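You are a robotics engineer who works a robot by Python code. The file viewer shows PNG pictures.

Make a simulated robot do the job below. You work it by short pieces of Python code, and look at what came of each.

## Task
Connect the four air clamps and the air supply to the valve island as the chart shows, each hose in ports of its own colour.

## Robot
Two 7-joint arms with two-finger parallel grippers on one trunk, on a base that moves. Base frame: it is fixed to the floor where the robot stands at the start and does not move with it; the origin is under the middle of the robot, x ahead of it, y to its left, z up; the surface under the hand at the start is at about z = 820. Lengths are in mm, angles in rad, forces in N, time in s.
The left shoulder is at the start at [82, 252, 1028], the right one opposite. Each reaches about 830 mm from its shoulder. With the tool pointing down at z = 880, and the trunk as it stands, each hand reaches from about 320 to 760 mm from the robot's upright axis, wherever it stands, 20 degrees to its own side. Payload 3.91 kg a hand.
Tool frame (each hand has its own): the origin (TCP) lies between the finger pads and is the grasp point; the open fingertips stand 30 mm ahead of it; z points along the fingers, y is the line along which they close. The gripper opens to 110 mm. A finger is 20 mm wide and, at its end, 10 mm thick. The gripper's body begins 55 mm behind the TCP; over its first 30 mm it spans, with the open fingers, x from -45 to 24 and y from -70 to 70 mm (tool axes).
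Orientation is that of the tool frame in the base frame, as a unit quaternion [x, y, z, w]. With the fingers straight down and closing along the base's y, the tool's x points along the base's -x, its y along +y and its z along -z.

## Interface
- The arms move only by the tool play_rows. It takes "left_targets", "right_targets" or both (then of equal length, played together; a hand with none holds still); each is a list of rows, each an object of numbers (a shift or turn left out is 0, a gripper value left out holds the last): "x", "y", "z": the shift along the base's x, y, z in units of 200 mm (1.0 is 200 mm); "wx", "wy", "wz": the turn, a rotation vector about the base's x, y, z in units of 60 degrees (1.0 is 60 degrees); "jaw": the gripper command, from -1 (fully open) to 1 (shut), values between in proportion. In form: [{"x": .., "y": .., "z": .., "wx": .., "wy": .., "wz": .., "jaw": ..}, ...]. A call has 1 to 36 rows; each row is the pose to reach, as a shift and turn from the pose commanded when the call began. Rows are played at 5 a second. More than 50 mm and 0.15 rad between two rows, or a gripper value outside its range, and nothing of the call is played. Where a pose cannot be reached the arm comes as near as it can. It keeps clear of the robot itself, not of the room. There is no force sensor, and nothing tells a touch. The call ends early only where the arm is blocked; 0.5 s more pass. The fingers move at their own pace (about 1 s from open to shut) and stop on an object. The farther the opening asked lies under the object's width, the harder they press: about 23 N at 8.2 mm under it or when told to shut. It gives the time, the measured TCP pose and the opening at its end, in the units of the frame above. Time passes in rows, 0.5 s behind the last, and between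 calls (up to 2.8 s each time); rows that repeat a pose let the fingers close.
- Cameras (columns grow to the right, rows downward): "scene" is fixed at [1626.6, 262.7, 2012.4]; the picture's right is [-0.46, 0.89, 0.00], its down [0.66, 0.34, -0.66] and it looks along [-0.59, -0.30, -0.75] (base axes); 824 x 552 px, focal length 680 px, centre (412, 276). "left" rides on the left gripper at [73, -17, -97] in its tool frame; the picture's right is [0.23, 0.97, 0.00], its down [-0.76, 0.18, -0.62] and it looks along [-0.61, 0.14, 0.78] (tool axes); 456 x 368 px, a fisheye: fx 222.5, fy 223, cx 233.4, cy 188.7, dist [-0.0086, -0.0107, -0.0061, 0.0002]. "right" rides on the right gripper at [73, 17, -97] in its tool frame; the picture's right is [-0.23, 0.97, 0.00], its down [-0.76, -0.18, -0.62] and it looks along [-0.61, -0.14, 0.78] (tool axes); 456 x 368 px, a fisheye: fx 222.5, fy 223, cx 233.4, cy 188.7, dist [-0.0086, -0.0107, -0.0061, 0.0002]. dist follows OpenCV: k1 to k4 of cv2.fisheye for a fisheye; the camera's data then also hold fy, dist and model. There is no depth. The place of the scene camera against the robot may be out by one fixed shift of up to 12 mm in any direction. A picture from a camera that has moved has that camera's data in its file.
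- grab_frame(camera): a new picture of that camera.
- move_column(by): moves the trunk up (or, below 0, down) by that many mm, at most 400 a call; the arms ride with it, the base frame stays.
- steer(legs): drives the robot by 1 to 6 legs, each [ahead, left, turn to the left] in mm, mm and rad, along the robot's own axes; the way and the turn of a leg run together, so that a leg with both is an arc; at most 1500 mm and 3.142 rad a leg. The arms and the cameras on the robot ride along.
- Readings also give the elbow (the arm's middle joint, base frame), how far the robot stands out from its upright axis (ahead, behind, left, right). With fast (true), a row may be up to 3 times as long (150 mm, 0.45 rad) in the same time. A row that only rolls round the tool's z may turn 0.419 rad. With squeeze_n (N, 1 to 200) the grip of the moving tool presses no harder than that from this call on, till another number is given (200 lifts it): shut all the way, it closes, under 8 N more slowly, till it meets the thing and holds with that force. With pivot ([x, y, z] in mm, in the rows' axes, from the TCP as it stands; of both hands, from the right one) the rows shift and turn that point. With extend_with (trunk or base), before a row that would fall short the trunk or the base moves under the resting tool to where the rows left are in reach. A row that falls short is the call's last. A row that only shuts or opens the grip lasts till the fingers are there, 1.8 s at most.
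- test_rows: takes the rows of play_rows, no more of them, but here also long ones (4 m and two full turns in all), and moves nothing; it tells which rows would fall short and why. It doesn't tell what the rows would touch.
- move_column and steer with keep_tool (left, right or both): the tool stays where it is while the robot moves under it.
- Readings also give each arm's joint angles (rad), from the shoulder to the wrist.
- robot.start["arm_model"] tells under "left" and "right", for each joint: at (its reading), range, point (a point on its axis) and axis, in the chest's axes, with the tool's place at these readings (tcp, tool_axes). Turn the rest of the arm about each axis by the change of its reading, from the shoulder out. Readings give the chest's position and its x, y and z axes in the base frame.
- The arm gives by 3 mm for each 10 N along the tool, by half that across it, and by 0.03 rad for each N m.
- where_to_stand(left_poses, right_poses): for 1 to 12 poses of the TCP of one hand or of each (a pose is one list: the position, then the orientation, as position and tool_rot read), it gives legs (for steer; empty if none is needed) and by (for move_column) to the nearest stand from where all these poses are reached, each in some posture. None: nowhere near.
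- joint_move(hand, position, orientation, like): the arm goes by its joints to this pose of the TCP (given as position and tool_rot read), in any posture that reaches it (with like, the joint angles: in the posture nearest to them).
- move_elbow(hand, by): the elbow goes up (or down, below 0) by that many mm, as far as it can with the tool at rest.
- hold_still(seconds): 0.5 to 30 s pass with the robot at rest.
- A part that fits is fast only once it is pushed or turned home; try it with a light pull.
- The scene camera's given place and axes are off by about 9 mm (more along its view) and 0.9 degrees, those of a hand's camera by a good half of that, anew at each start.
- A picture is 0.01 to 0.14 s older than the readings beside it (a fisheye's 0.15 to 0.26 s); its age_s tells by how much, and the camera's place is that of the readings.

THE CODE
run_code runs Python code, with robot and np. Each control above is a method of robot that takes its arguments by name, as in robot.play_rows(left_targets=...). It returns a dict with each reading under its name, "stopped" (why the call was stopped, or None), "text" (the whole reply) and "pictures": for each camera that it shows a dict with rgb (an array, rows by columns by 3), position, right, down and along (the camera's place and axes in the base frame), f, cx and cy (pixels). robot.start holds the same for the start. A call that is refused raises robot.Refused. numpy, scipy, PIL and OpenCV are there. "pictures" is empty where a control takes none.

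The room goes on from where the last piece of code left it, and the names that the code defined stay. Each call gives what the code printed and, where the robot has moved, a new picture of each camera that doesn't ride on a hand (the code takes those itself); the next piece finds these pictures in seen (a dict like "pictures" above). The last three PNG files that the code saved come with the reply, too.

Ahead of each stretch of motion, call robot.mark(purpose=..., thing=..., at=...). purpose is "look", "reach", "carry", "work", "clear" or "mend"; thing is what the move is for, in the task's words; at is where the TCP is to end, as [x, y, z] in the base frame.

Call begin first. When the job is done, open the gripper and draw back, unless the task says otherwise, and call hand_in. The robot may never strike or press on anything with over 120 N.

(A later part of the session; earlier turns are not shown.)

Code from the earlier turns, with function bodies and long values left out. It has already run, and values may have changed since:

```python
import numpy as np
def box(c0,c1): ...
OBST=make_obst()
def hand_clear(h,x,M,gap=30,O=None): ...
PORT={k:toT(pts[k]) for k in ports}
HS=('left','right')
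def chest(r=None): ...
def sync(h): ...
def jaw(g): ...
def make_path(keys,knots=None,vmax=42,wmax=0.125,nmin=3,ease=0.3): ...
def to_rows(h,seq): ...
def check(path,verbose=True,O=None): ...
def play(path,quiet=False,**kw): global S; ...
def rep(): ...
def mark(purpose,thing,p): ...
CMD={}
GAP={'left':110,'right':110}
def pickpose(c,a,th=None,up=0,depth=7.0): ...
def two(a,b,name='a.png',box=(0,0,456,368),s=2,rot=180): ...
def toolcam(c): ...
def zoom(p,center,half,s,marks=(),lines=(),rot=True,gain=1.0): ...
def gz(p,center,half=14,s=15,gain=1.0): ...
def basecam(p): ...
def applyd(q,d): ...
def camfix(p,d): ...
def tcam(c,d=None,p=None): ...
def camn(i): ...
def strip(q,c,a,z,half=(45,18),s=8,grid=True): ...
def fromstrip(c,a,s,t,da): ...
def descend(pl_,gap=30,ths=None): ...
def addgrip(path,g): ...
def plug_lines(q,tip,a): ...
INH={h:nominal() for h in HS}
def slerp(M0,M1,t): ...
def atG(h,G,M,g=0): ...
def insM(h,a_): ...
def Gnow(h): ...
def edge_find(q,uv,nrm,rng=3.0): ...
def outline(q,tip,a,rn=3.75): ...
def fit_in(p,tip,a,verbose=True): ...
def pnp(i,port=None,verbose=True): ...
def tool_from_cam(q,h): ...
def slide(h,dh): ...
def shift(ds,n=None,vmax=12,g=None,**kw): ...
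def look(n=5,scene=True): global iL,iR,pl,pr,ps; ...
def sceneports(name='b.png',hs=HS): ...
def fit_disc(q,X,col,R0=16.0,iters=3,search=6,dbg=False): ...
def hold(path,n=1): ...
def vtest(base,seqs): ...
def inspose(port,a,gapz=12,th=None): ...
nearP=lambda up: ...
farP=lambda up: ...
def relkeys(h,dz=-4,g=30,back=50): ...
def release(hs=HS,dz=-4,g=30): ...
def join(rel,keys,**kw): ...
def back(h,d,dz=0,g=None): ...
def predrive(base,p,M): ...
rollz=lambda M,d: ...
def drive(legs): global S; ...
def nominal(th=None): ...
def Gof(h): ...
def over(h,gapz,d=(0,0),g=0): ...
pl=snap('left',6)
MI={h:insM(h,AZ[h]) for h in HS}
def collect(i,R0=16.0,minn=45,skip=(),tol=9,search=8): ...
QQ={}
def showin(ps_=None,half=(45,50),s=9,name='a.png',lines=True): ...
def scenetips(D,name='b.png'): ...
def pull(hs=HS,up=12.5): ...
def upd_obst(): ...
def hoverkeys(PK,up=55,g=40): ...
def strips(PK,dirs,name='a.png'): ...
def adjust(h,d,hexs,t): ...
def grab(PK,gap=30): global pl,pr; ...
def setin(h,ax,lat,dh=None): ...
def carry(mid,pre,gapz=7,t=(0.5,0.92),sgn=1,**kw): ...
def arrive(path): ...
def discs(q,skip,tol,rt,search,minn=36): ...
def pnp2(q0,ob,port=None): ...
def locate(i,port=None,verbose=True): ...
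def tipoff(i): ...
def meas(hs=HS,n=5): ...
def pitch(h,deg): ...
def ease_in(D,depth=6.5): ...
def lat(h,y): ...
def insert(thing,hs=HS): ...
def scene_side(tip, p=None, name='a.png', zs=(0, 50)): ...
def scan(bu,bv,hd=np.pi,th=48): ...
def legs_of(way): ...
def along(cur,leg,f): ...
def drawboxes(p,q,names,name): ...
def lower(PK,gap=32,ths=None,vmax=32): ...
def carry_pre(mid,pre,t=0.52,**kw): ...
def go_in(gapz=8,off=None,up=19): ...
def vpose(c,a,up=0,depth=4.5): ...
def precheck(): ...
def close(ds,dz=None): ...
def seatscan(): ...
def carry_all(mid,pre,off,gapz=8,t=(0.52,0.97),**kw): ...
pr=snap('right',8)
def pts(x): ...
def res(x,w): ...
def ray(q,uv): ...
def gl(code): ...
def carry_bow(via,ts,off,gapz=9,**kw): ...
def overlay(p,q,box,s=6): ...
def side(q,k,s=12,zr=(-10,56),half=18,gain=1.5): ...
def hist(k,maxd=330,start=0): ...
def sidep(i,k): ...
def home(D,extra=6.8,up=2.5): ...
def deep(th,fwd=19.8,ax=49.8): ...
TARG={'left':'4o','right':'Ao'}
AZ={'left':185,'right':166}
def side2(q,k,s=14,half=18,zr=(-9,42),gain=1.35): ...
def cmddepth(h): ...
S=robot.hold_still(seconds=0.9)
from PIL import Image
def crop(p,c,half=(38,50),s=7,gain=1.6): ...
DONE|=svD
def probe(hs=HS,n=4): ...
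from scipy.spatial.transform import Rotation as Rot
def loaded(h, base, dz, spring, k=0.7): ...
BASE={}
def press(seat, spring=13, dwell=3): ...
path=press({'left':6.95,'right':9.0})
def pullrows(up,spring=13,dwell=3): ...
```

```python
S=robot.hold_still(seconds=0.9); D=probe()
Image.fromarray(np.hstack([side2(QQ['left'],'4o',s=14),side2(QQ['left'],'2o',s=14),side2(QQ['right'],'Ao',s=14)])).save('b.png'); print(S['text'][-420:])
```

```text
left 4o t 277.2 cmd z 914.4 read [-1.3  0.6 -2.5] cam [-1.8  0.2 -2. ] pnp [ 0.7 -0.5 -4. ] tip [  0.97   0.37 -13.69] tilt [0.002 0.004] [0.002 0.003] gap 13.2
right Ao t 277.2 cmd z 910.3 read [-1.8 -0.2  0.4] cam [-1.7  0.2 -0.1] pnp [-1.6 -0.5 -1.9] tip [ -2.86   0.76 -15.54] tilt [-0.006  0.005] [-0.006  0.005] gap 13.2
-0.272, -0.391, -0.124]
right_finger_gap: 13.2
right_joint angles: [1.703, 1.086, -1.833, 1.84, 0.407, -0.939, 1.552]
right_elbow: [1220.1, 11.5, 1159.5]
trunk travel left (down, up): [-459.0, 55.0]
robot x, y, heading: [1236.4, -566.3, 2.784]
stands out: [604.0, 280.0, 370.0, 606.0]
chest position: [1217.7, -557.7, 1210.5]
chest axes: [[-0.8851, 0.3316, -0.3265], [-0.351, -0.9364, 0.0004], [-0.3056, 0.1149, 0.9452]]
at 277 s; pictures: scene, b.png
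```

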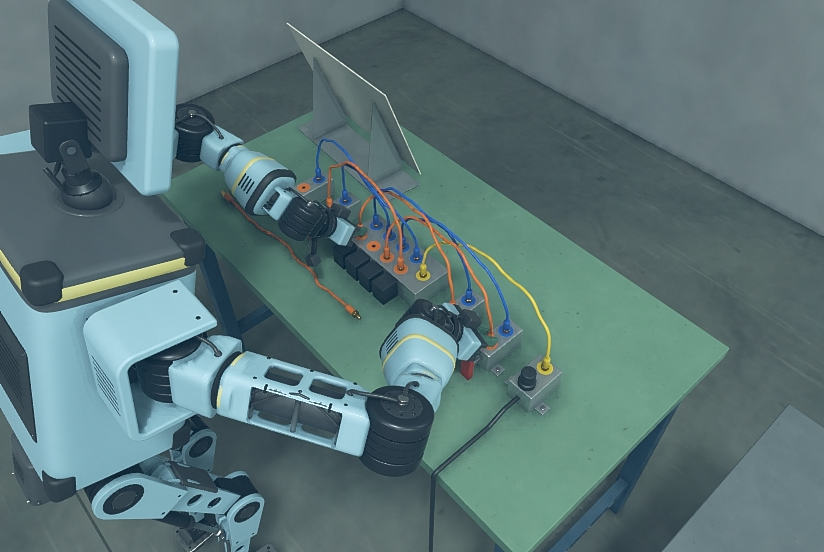

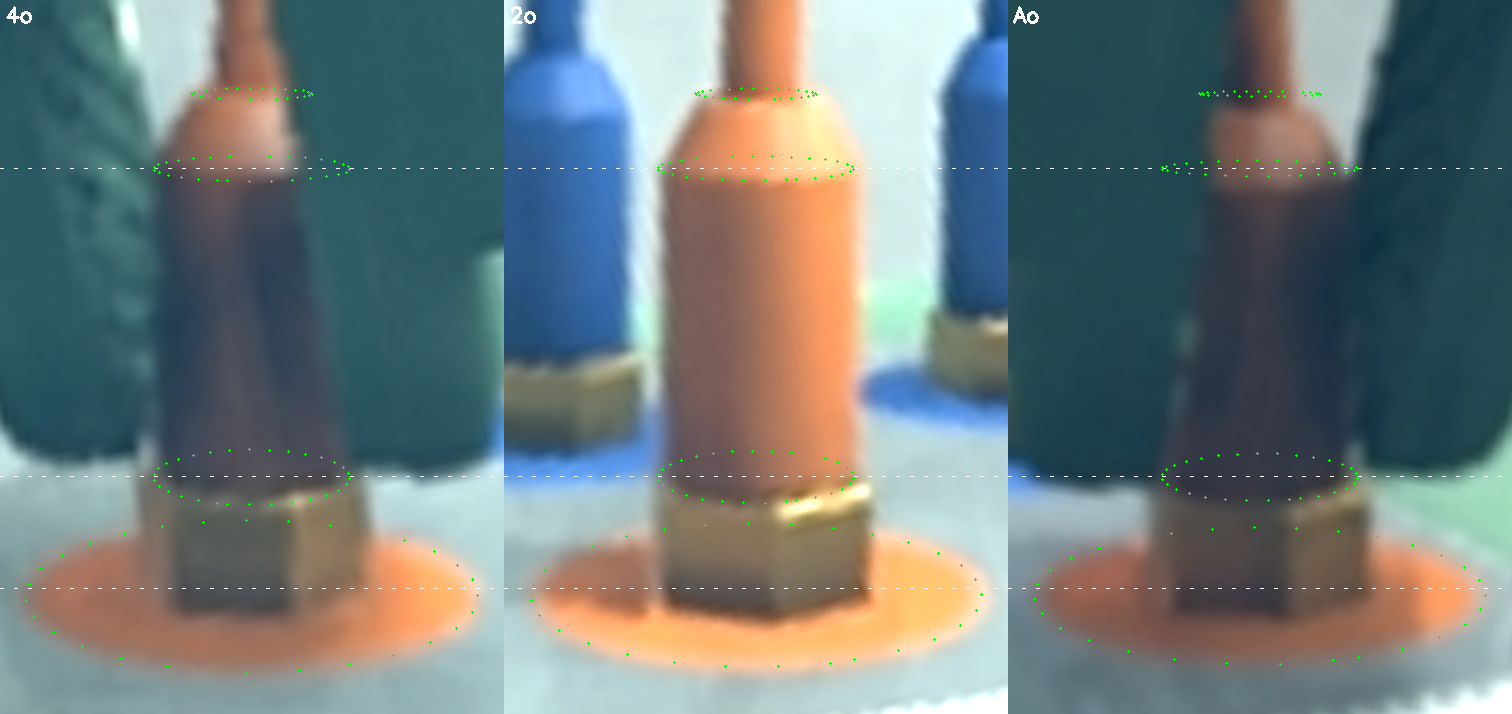

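```python
mark('mend','orange hose plug at valve 4',BASE['left'][0]+[0,0,7.4])
n0=loaded('right',BASE['right'],-1.5,1.5)
path={'left':[loaded('left',BASE['left'],u,-u) for u in (5.4,6.4,7.4,7.4,7.4,7.4,7.4)],
      'right':[loaded('right',BASE['right'],0,0),n0,n0]+[(n0[0],n0[1],30)]*4}
play(path,quiet=True); D=probe()
Image.fromarray(np.hstack([side2(QQ['left'],'4o',s=14),side2(QQ['left'],'2o',s=14),side2(QQ['right'],'Ao',s=14)])).save('b.png')
```

```text
["left joints allow a turn about the tool's z of: [5.411, -2.443]", "right joints allow a turn about the tool's z of: [3.316, -4.887]"]
left 4o t 279.4 cmd z 917.4 read [-3.2 -0.6 -2.8] cam [-2.4 -0.5 -2.3] pnp [-1.7 -0.6 -5. ] tip [ -1.24   0.54 -11.52] tilt [-0.009  0.005] [-0.008  0.006] gap 13.2
right Ao t 279.4 cmd z 906.8 read [-0.8 -1.7  0.6] cam [-0.8 -1.2 -0.3] pnp [-0.2 -0.8 -2.2] tip [ -1.91   0.19 -19.51] tilt [ 0.001 -0.002] [ 0.001 -0.002] gap 30.1
at 279 s; pictures: scene, b.png
```

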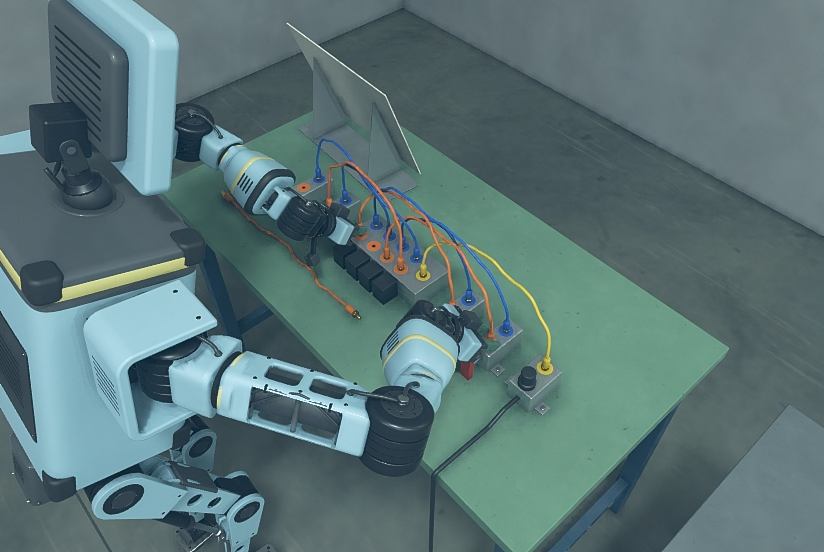

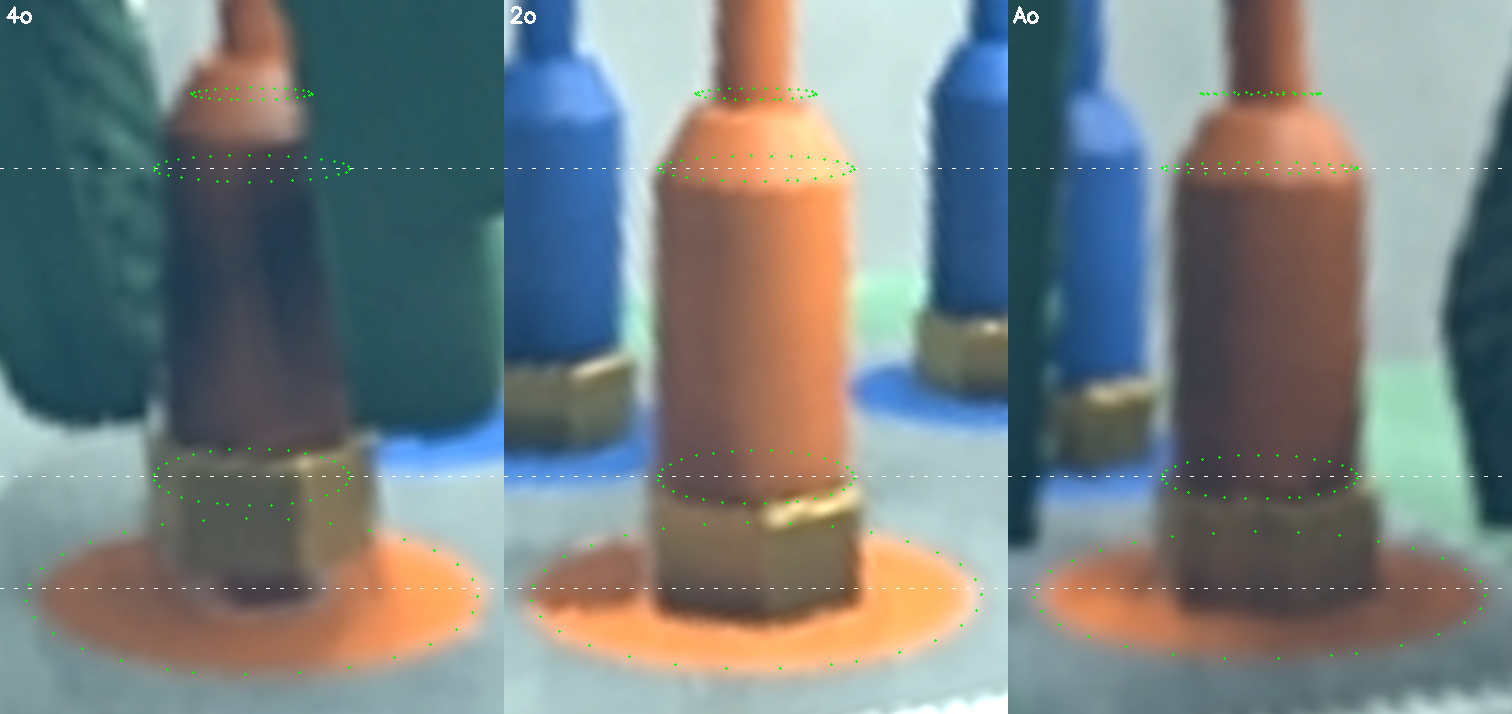

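```python
DONE.add('Ao'); upd_obst()
mark('mend','orange hose plug at valve 4',BASE['left'][0]+[0,0,7])
b=BASE['left']
path={'left':[loaded('left',b,u,s) for u,s in ((10.5,-3),(14.5,0),(17.6,0),(17.6,0),(15,0),(12,0),(9,0),(6.8,0),(6.8,0))]}
play(path,quiet=True); D=probe(('left',)); showin((pl,))
```

```text
["left joints allow a turn about the tool's z of: [5.236, -2.443]"]
left 4o t 281.3 cmd z 916.8 read [-0.1 -0.5 -0.3] cam [ 0.1 -0.4  1.3] pnp [ 1.9 -0.5  0.4] tip [ 0.61  0.28 -6.63] tilt [-0.007  0.004] [-0.008  0.003] gap 13.2
at 281 s; pictures: scene, a.png
```

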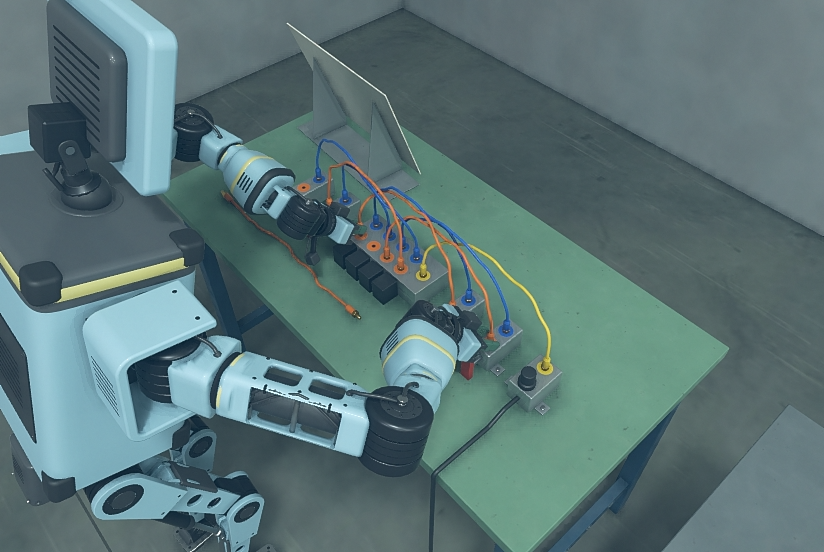

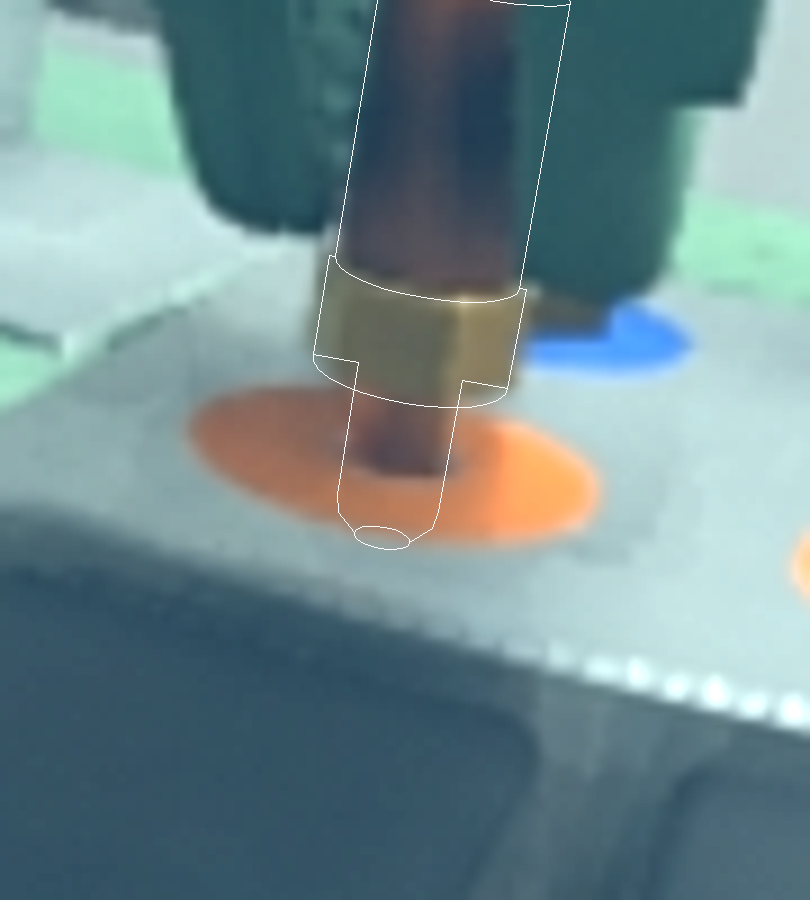

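```python
def seat_pull(seat,spring=10.5,up=2.0):
    a=press(seat,spring,dwell=2); b=pullrows({h:up for h in seat},spring,dwell=2)
    return {h:a[h]+b[h] for h in a}
path=seat_pull({'left':6.6})
mark('work','orange hose plug at valve 4',BASE['left'][0])
play(path,quiet=True); D=probe(('left',))
Image.fromarray(np.hstack([side2(QQ['left'],'4o',s=14),side2(QQ['left'],'2o',s=14)])).save('b.png')
```

```text
["left joints allow a turn about the tool's z of: [5.236, -2.443]"]
left 4o t 283.8 cmd z 912.2 read [-1.3 -0.1 -1.6] cam [-0.6 -0.6 -0.2] pnp [ 1.9 -0.4 -2.5] tip [  1.08   0.36 -14.14] tilt [-0.009  0.002] [-0.009  0.003] gap 13.2
at 284 s; pictures: scene, b.png
```

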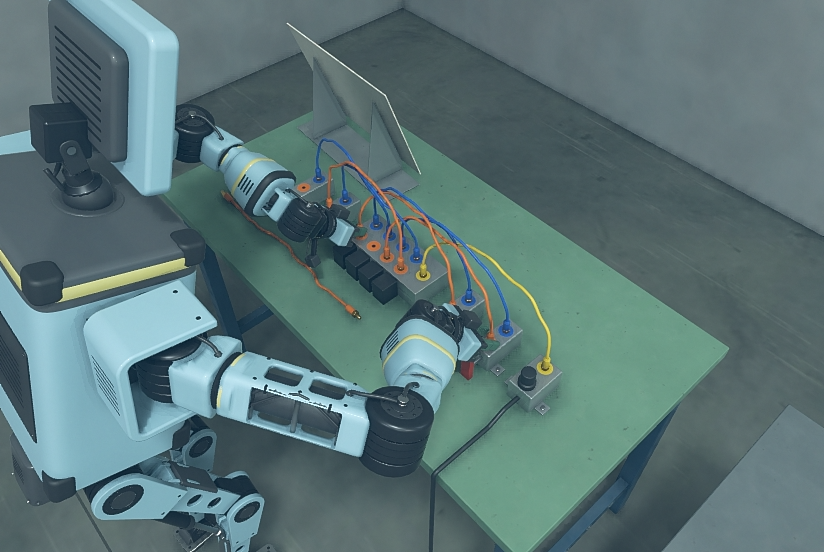

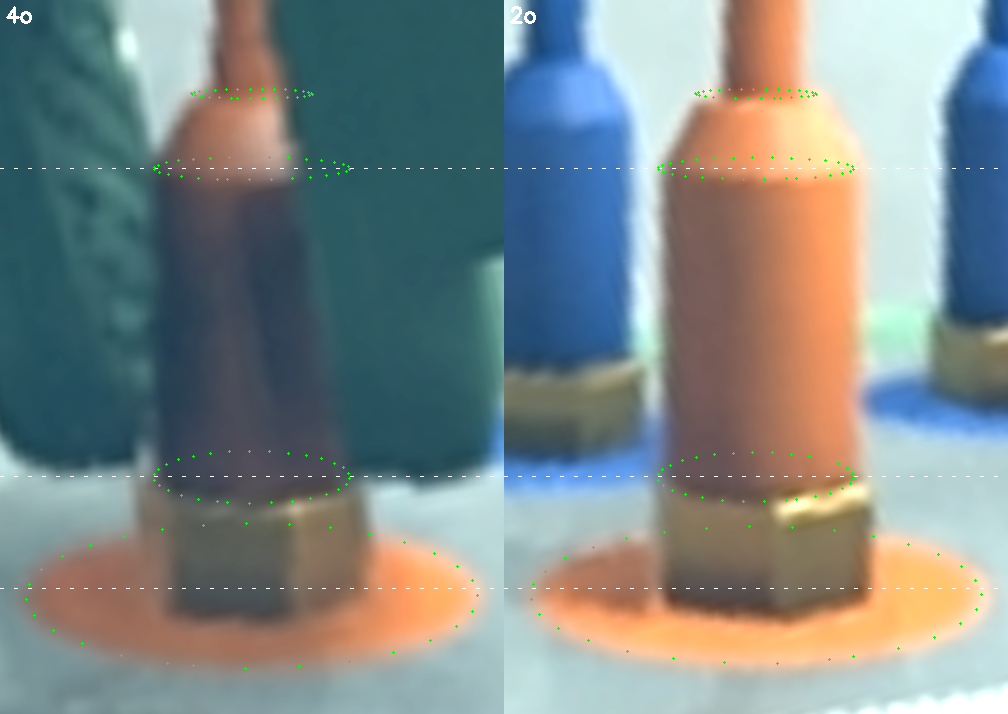

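```python
for h in HS:
    MI[h]=insM(h,AZ[h]); print(h,'base-map',(BASE[h][0]-over(h,-14)[0]).round(2),'rot',Rot.from_matrix(BASE[h][1]@MI[h].T).as_rotvec().round(3))
q=QQ['left']
Image.fromarray(np.hstack([side2(q,k,s=11,half=14) for k in ('Co','2o','1o')]+[side2(QQ['right'],k,s=11,half=14) for k in ('Ao','Bo')])).save('b.png')
print(CMD['left'][0],CMD['right'][0],GAP)
print({k:v.round(1) for k,v in PORT.items() if k[1]=='o'})
```

```text
left base-map [-1.01  0.59  0.2 ] rot [ 0. -0.  0.]
right base-map [-1.52  1.14 -1.75] rot [-0.  0. -0.]
[ 788.60497488 -125.23564173  912.25      ] [787.87511678 289.862417   906.8       ] {'left': 0, 'right': 30}
{'Do': array([ 768.8, -356.2,  873.6]), 'Co': array([ 769.1, -246.6,  873.6]), '4o': array([ 769.4, -127.6,  873.6]), '3o': array([769.5, -79.6, 873.6]), '2o': array([769.7, -31.6, 873.6]), '1o': array([769.8,  16.4, 873.6]), 'Bo': array([770.2, 183.3, 873.6]), 'Ao': array([770.5, 293.4, 873.6])}
at 284 s; pictures: b.png
```

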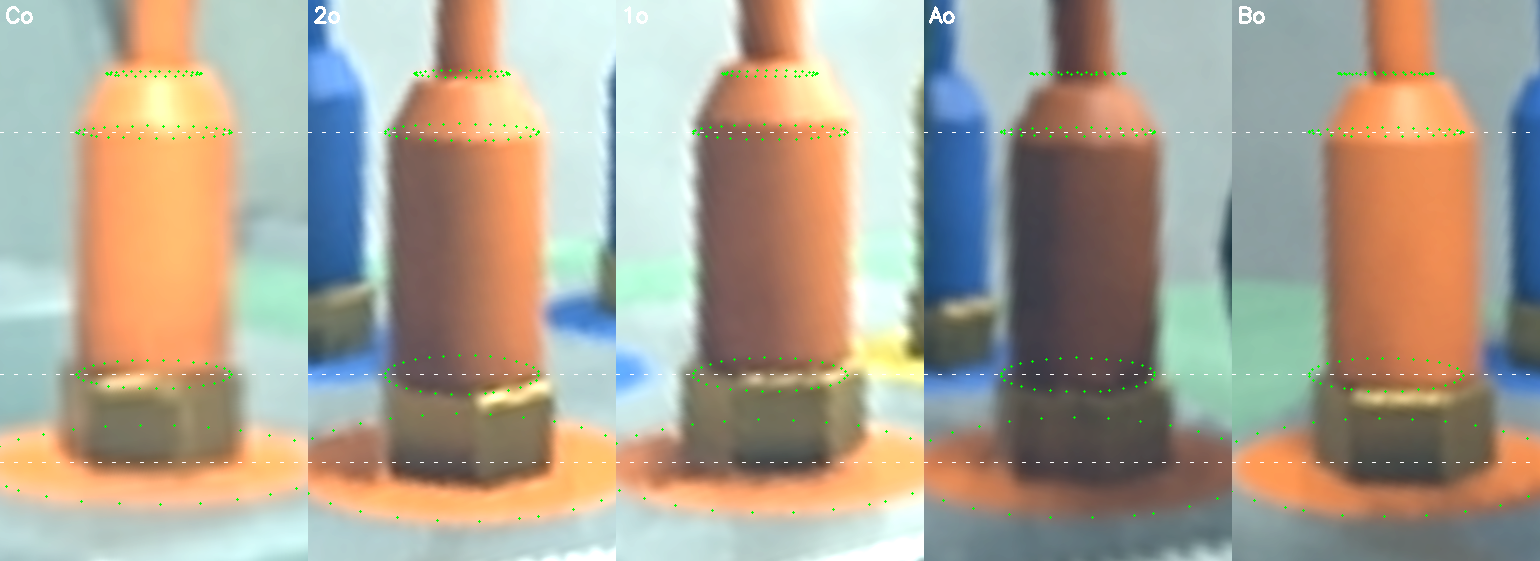

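```python
def goto_plug(start,tz,off,g=30,bk=52,**kw):
    keys={}
    for h in start:
        p,M=start[h][:2]; MI[h]=insM(h,AZ[h]); pt,Mt,_=over(h,tz[h],off[h],g)
        keys[h]=[(p-30*M[:,2],M,g),(p-bk*M[:,2]+0.12*(pt-p),slerp(M,Mt,0.15),g),(pt-bk*Mt[:,2]-0.12*(pt-p),slerp(M,Mt,0.9),g),(pt-30*Mt[:,2],Mt,g),(pt,Mt,g)]
    return keys
nl=loaded('left',BASE['left'],-1.5,1.5); r0=(*CMD['right'],30)
rel={'left':[nl,nl,(nl[0],nl[1],30)],'right':[r0]*3}
DONE.add('4o'); DONE.discard('1o'); DONE.discard('Co'); upd_obst(); OBST.pop('plug1o',None); OBST.pop('plugCo',None)
TARG.update(left='Co',right='1o'); AZ.update(left=190,right=180)
keys=goto_plug({'left':nl,'right':r0},{'left':-12.8+0.6,'right':-12.5+0.9},{'left':(-0.7,1.2),'right':(-1.0,1.0)})
path=hold(join(rel,keys,vmax=36,ease=0.25)); rp=check(path)
O1={k:v for k,v in OBST.items() if k not in('plug4o','plugAo')}; O2=dict(OBST); O2.update({'plug'+k:box(PORT[k]-[8,8,0],PORT[k]+[8,8,38]) for k in('1o','Co')})
for a,b in zip(path['left'],path['right']):
    print(a[0].round(),b[0].round(),a[2],[(int(c[0]),c[1]) for c in (hand_clear('left',a[0],a[1],30,O=O2),hand_clear('right',b[0],b[1],30,O=O2))])
```

```text
left rows 16 arm (81, 'redC', 10, 15) hand (3, 'plug4o', 83, 0) margin 0.50 err 0.000 [ 1.7   0.54 -1.82  1.82  0.44 -1.33  1.75] sw 96
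right rows 16 arm (76, 'redA', 10, 2) hand (10, 'plugAo', 69, 0) margin 0.42 err 0.000 [ 1.65  0.53 -1.75  1.82  0.4  -1.24  1.6 ] sw 92
arm-arm 102
every row is in reach
[ 788. -125.  909.] [788. 290. 907.] 0 [(9, 'plug4o'), (10, 'plugAo')]
[ 788. -125.  909.] [788. 290. 907.] 0 [(9, 'plug4o'), (10, 'plugAo')]
[ 788. -125.  909.] [788. 290. 907.] 30 [(9, 'plug4o'), (10, 'plugAo')]
[ 797. -124.  917.] [797. 289. 915.] 30.0 [(12, 'plug4o'), (12, 'plugAo')]
[ 812. -123.  930.] [811. 283. 928.] 30.0 [(28, 'plug4o'), (19, 'redA')]
[ 826. -134.  943.] [825. 254. 942.] 30.0 [(43, 'plug4o'), (30, 'redA')]
[ 826. -146.  945.] [826. 221. 944.] 30.0 [(43, 'plug4o'), (32, 'redB')]
[ 826. -160.  945.] [826. 186. 945.] 30.0 [(44, 'plug4o'), (33, 'redB')]
[ 826. -175.  946.] [827. 151. 946.] 30.0 [(47, 'plug4o'), (33, 'redB')]
[ 826. -191.  946.] [827. 115. 946.] 30.0 [(40, 'redC'), (48, 'redB')]
[ 826. -207.  946.] [827.  80. 946.] 30.0 [(34, 'redC'), (57, 'plug1o')]
[ 826. -222.  946.] [827.  48. 946.] 30.0 [(34, 'redC'), (46, 'plug1o')]
[ 812. -237.  933.] [813.  18. 934.] 30.0 [(24, 'redC'), (30, 'plug1o')]
[ 797. -241.  920.] [798.  17. 921.] 30.0 [(14, 'plugCo'), (14, 'plug1o')]
[ 788. -242.  912.] [789.  17. 912.] 30.0 [(8, 'plugCo'), (10, 'plug1o')]
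[ 788. -242.  912.] [789.  17. 912.] 30.0 [(8, 'plugCo'), (10, 'plug1o')]
at 284 s; pictures: scene
```

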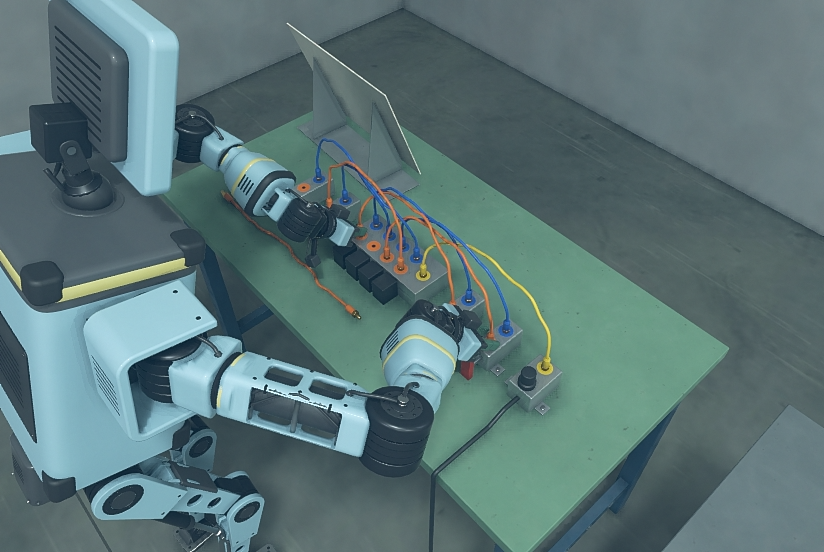

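```python
mark('clear','orange hose plug at valve 4',nl[0])
play({'left':path['left'][:3]},quiet=True); print(S['left_finger_gap'],S['clock'])
mark('mend','orange hose plugs at clamp C and valve 1',path['right'][-1][0])
play({h:path[h][3:] for h in HS},quiet=True); D=probe(); showin()
Image.fromarray(np.hstack([side2(QQ['left'],k,s=11,half=14) for k in ('Co','4o')]+[side2(QQ['right'],k,s=11,half=14) for k in ('4o','2o','1o')])).save('b.png')
```

```text
["left joints allow a turn about the tool's z of: [5.236, -2.443]"]
30.0 285.3
["left joints allow a turn about the tool's z of: [5.236, -2.618]", "right joints allow a turn about the tool's z of: [2.793, -5.236]"]
left Co t 288.9 cmd z 911.8 read [-0.3 -1.  -0.2] cam [ 0.2 -1.1  0. ] pnp [ 1.8 -0.9 -1.8] tip [  1.41   0.54 -14.12] tilt [0.004 0.003] [0.003 0.003] gap 30.0
right 1o t 288.9 cmd z 912.4 read [ 1.2 -2.1 -0.1] cam [ 1.5 -2.   0.2] pnp [ 4.  -2.9 -0.6] tip [  3.03  -1.83 -12.27] tilt [0.    0.002] [-0.     0.002] gap 30.1
at 289 s; pictures: scene, a.png, b.png
```

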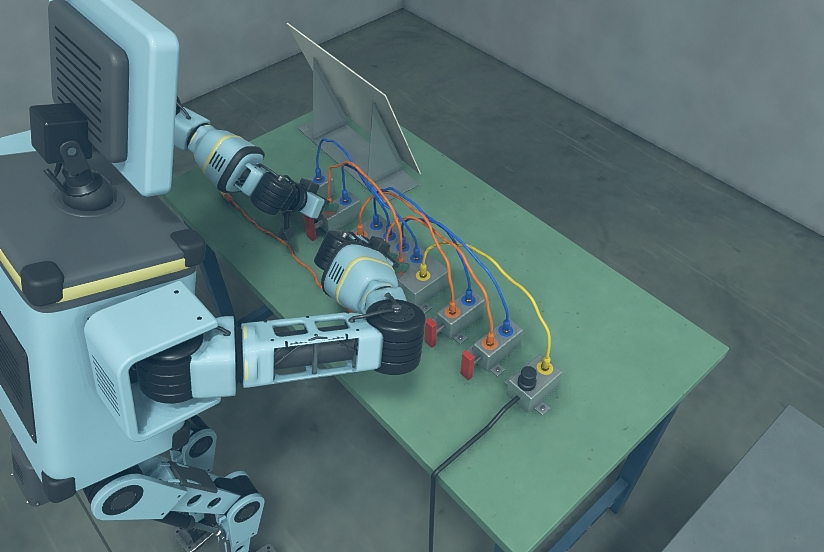

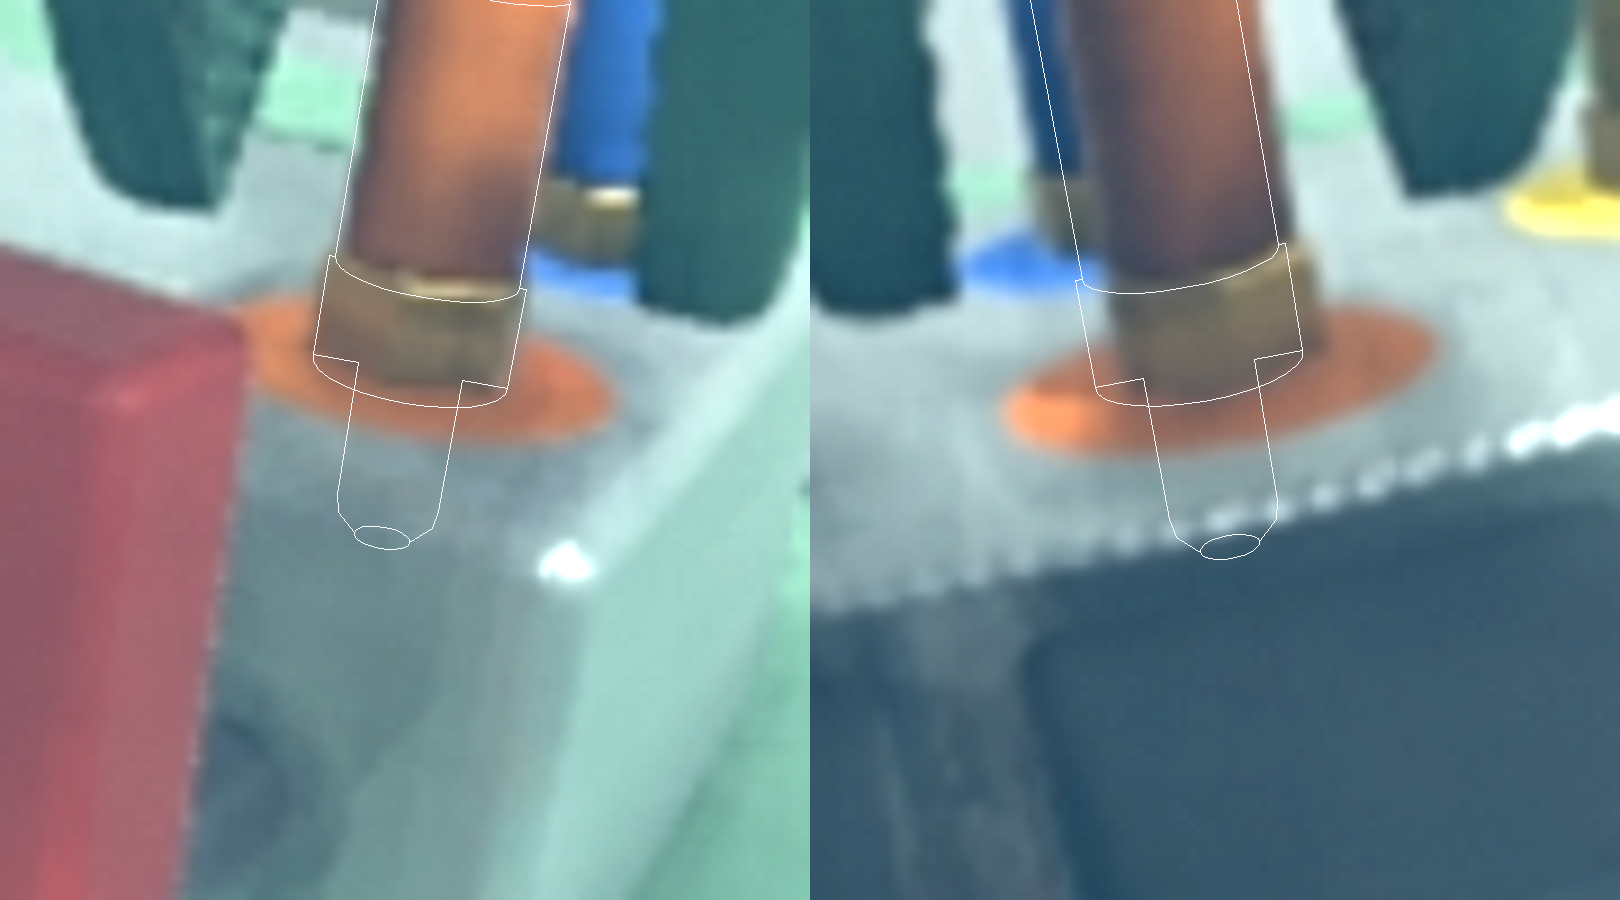

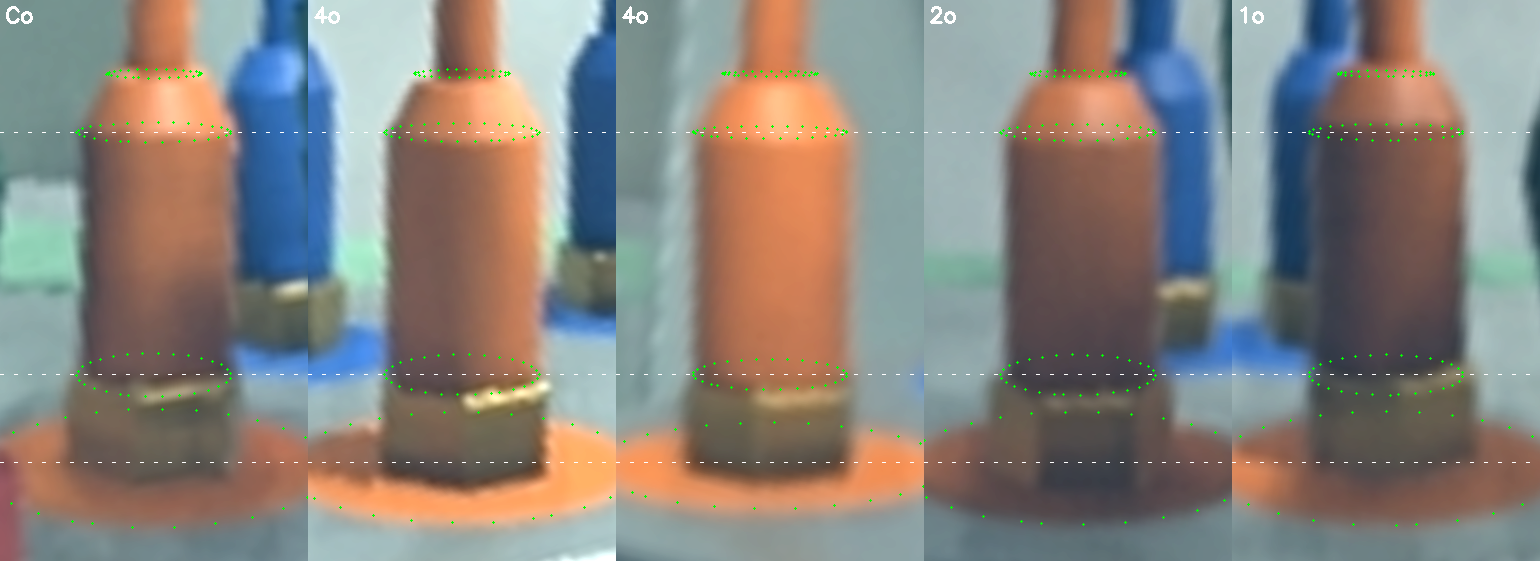

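```python
d={'left':np.array([-0.3,0,1.0]),'right':np.array([-2.0,1.8,-0.3])}
mark('mend','orange hose plugs at clamp C and valve 1',CMD['right'][0]+d['right']+[0,0,16.5])
path={}
for h in HS:
    b=(CMD[h][0]+d[h],CMD[h][1]); BASE[h]=b
    path[h]=[(b[0],b[1],30),(b[0],b[1],0),(b[0],b[1],0)]+[loaded(h,b,u,s) for u,s in ((3,-3),(7.5,-3),(12.5,0),(16.5,0),(16.5,0),(16.5,0))]
play(path,quiet=True); D=probe(); showin()
for p in (pl,pr): print('model',INH[p['cam']][0].round(2)); fit_in(p,*INH[p['cam']])
```

```text
["left joints allow a turn about the tool's z of: [5.236, -2.618]", "right joints allow a turn about the tool's z of: [2.793, -5.236]"]
left Co t 291.1 cmd z 929.3 read [-0.  -0.9  0.5] cam [ 0.4 -0.6  0.9] pnp [ 0.7 -0.5 -0.6] tip [-0.03  0.97  4.61] tilt [0.005 0.002] [0.003 0.002] gap 12.9
right 1o t 291.1 cmd z 928.6 read [ 1.2 -2.2 -0.4] cam [ 0.8 -1.4 -0. ] pnp [ 1.6 -1.9 -1.2] tip [-1.41  1.03  3.37] tilt [0.    0.002] [-0.002  0.003] gap 13.1
model [24.21  0.   48.44]
left tip [25.63  0.12 49.72] dia 7.36 hex [0.52 0.25] sd 0.07 0.14 0.1
model [24.21  0.   48.44]
right tip [25.16 -0.21 49.3 ] dia 7.37 hex [0.09 0.37] sd 0.07 0.13 0.21
at 291 s; pictures: scene, a.png
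```

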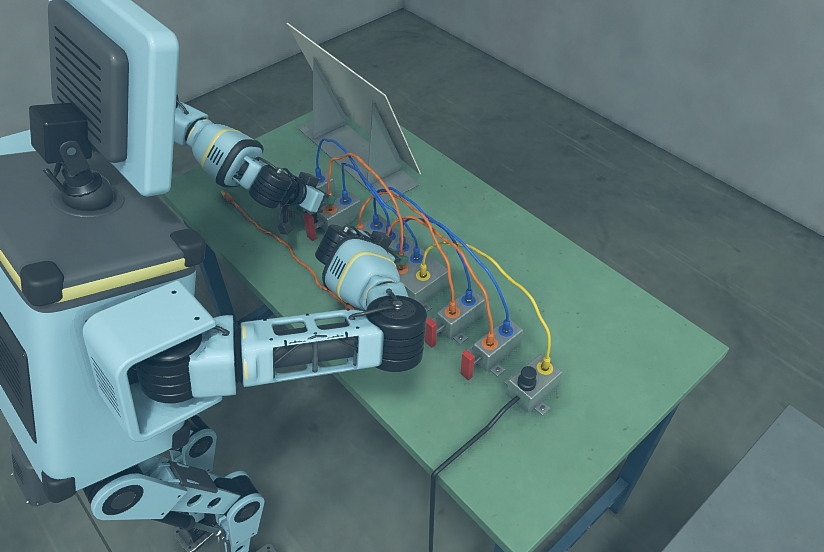

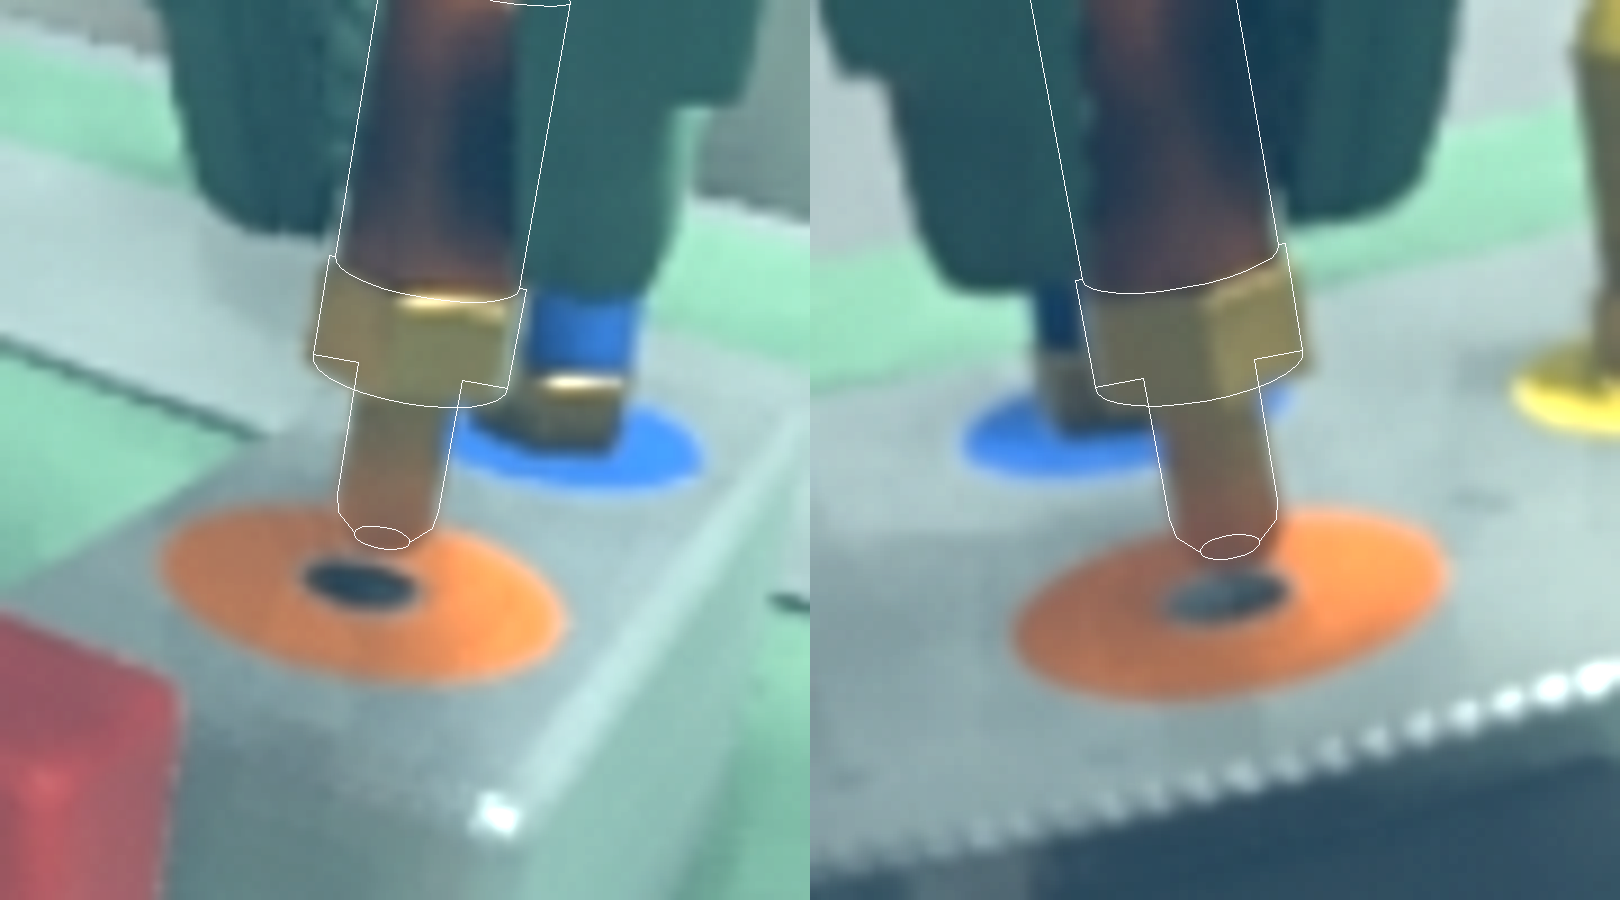

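```python
d={'left':np.array([0.2,-0.6,-11.6]),'right':np.array([0.3,-0.6,-10.4])}
mark('work','orange hose plugs at clamp C and valve 1',CMD['right'][0]+d['right'])
path={h:[(CMD[h][0]+[d[h][0],d[h][1],d[h][2]*f],CMD[h][1],0) for f in (0.18,0.45,0.75,1,1,1)] for h in HS}
play(path,quiet=True); D=probe(); showin()
```

```text
["left joints allow a turn about the tool's z of: [5.236, -2.618]", "right joints allow a turn about the tool's z of: [2.793, -5.236]"]
left Co t 292.5 cmd z 917.7 read [ 0.2 -0.7  0.8] cam [ 0.1 -0.7  1.6] pnp [ 1.5 -0.5  0.2] tip [ 0.7   0.33 -6.13] tilt [-0.001  0.003] [-0.002  0.001] gap 12.8
right 1o t 292.5 cmd z 918.2 read [ 1.1 -0.8  1.3] cam [ 0.7 -0.8  1.3] pnp [ 1.8 -2.8  0.8] tip [-1.13 -0.5  -4.97] tilt [-0.006  0.005] [-0.005  0.003] gap 13.1
at 293 s; pictures: scene, a.png
```

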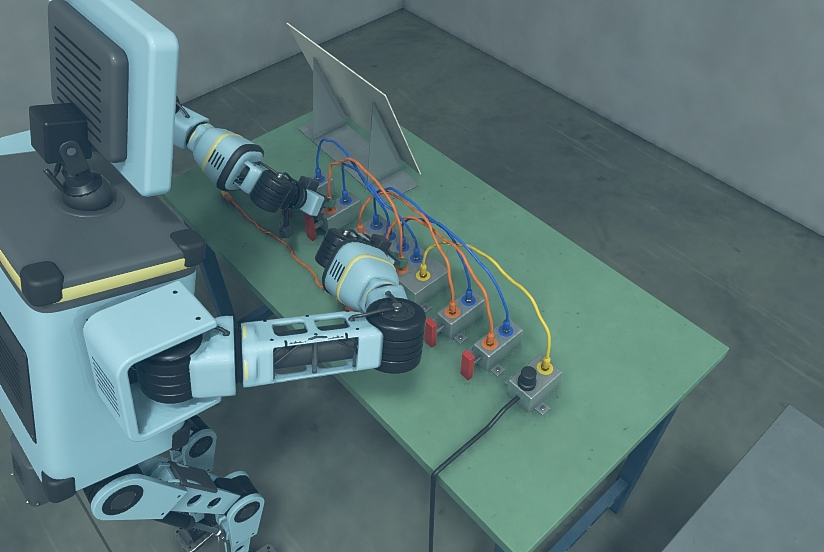

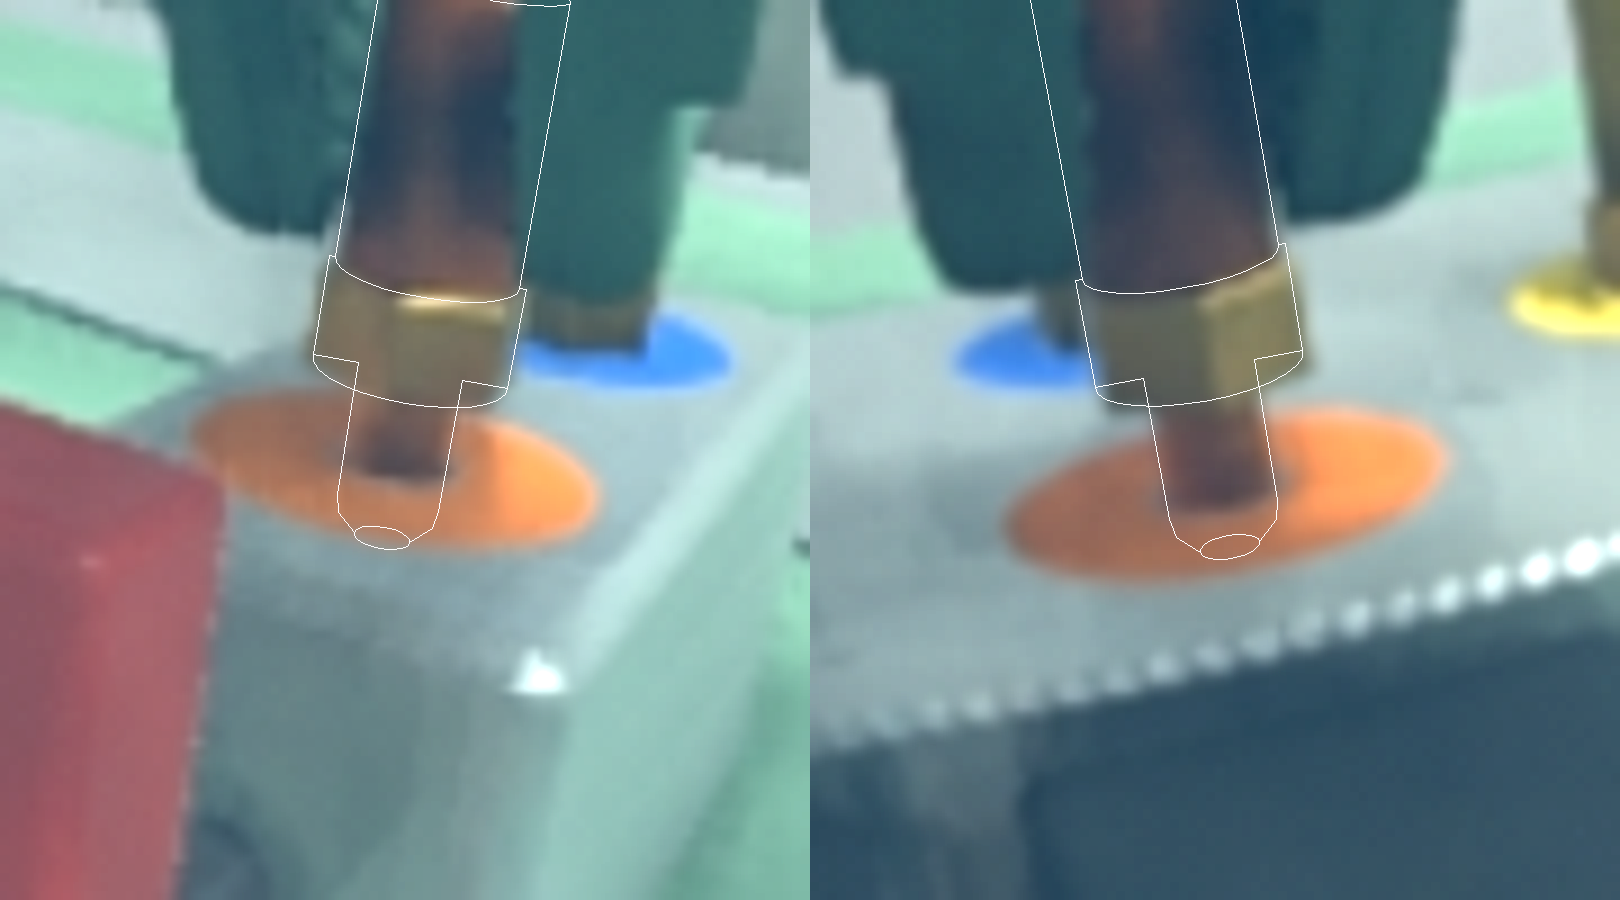

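```python
path=seat_pull({'left':6.4,'right':7.6},spring=10.8,up=1.8)
mark('work','orange hose plugs at clamp C and valve 1',BASE['right'][0])
play(path,quiet=True); D=probe()
Image.fromarray(np.hstack([side2(QQ['left'],k,s=11,half=14) for k in ('Co','4o')]+[side2(QQ['right'],k,s=11,half=14) for k in ('4o','2o','1o')])).save('b.png')
```

```text
["left joints allow a turn about the tool's z of: [5.236, -2.618]", "right joints allow a turn about the tool's z of: [2.793, -5.236]"]
left Co t 295.0 cmd z 913.1 read [-0.5  0.4 -0.5] cam [-0.4 -0.6  0.3] pnp [ 1.6 -0.6 -2.3] tip [  1.48   0.36 -13.35] tilt [0.004 0.004] [0.003 0.005] gap 12.9
right 1o t 295.0 cmd z 912.4 read [ 0.1 -2.2 -0.4] cam [ 0.2 -2.1 -0.1] pnp [ 1.7 -2.5 -2.1] tip [ -0.54  -0.33 -13.67] tilt [-0.001 -0.   ] [-0.003 -0.001] gap 13.1
at 295 s; pictures: scene, b.png
```

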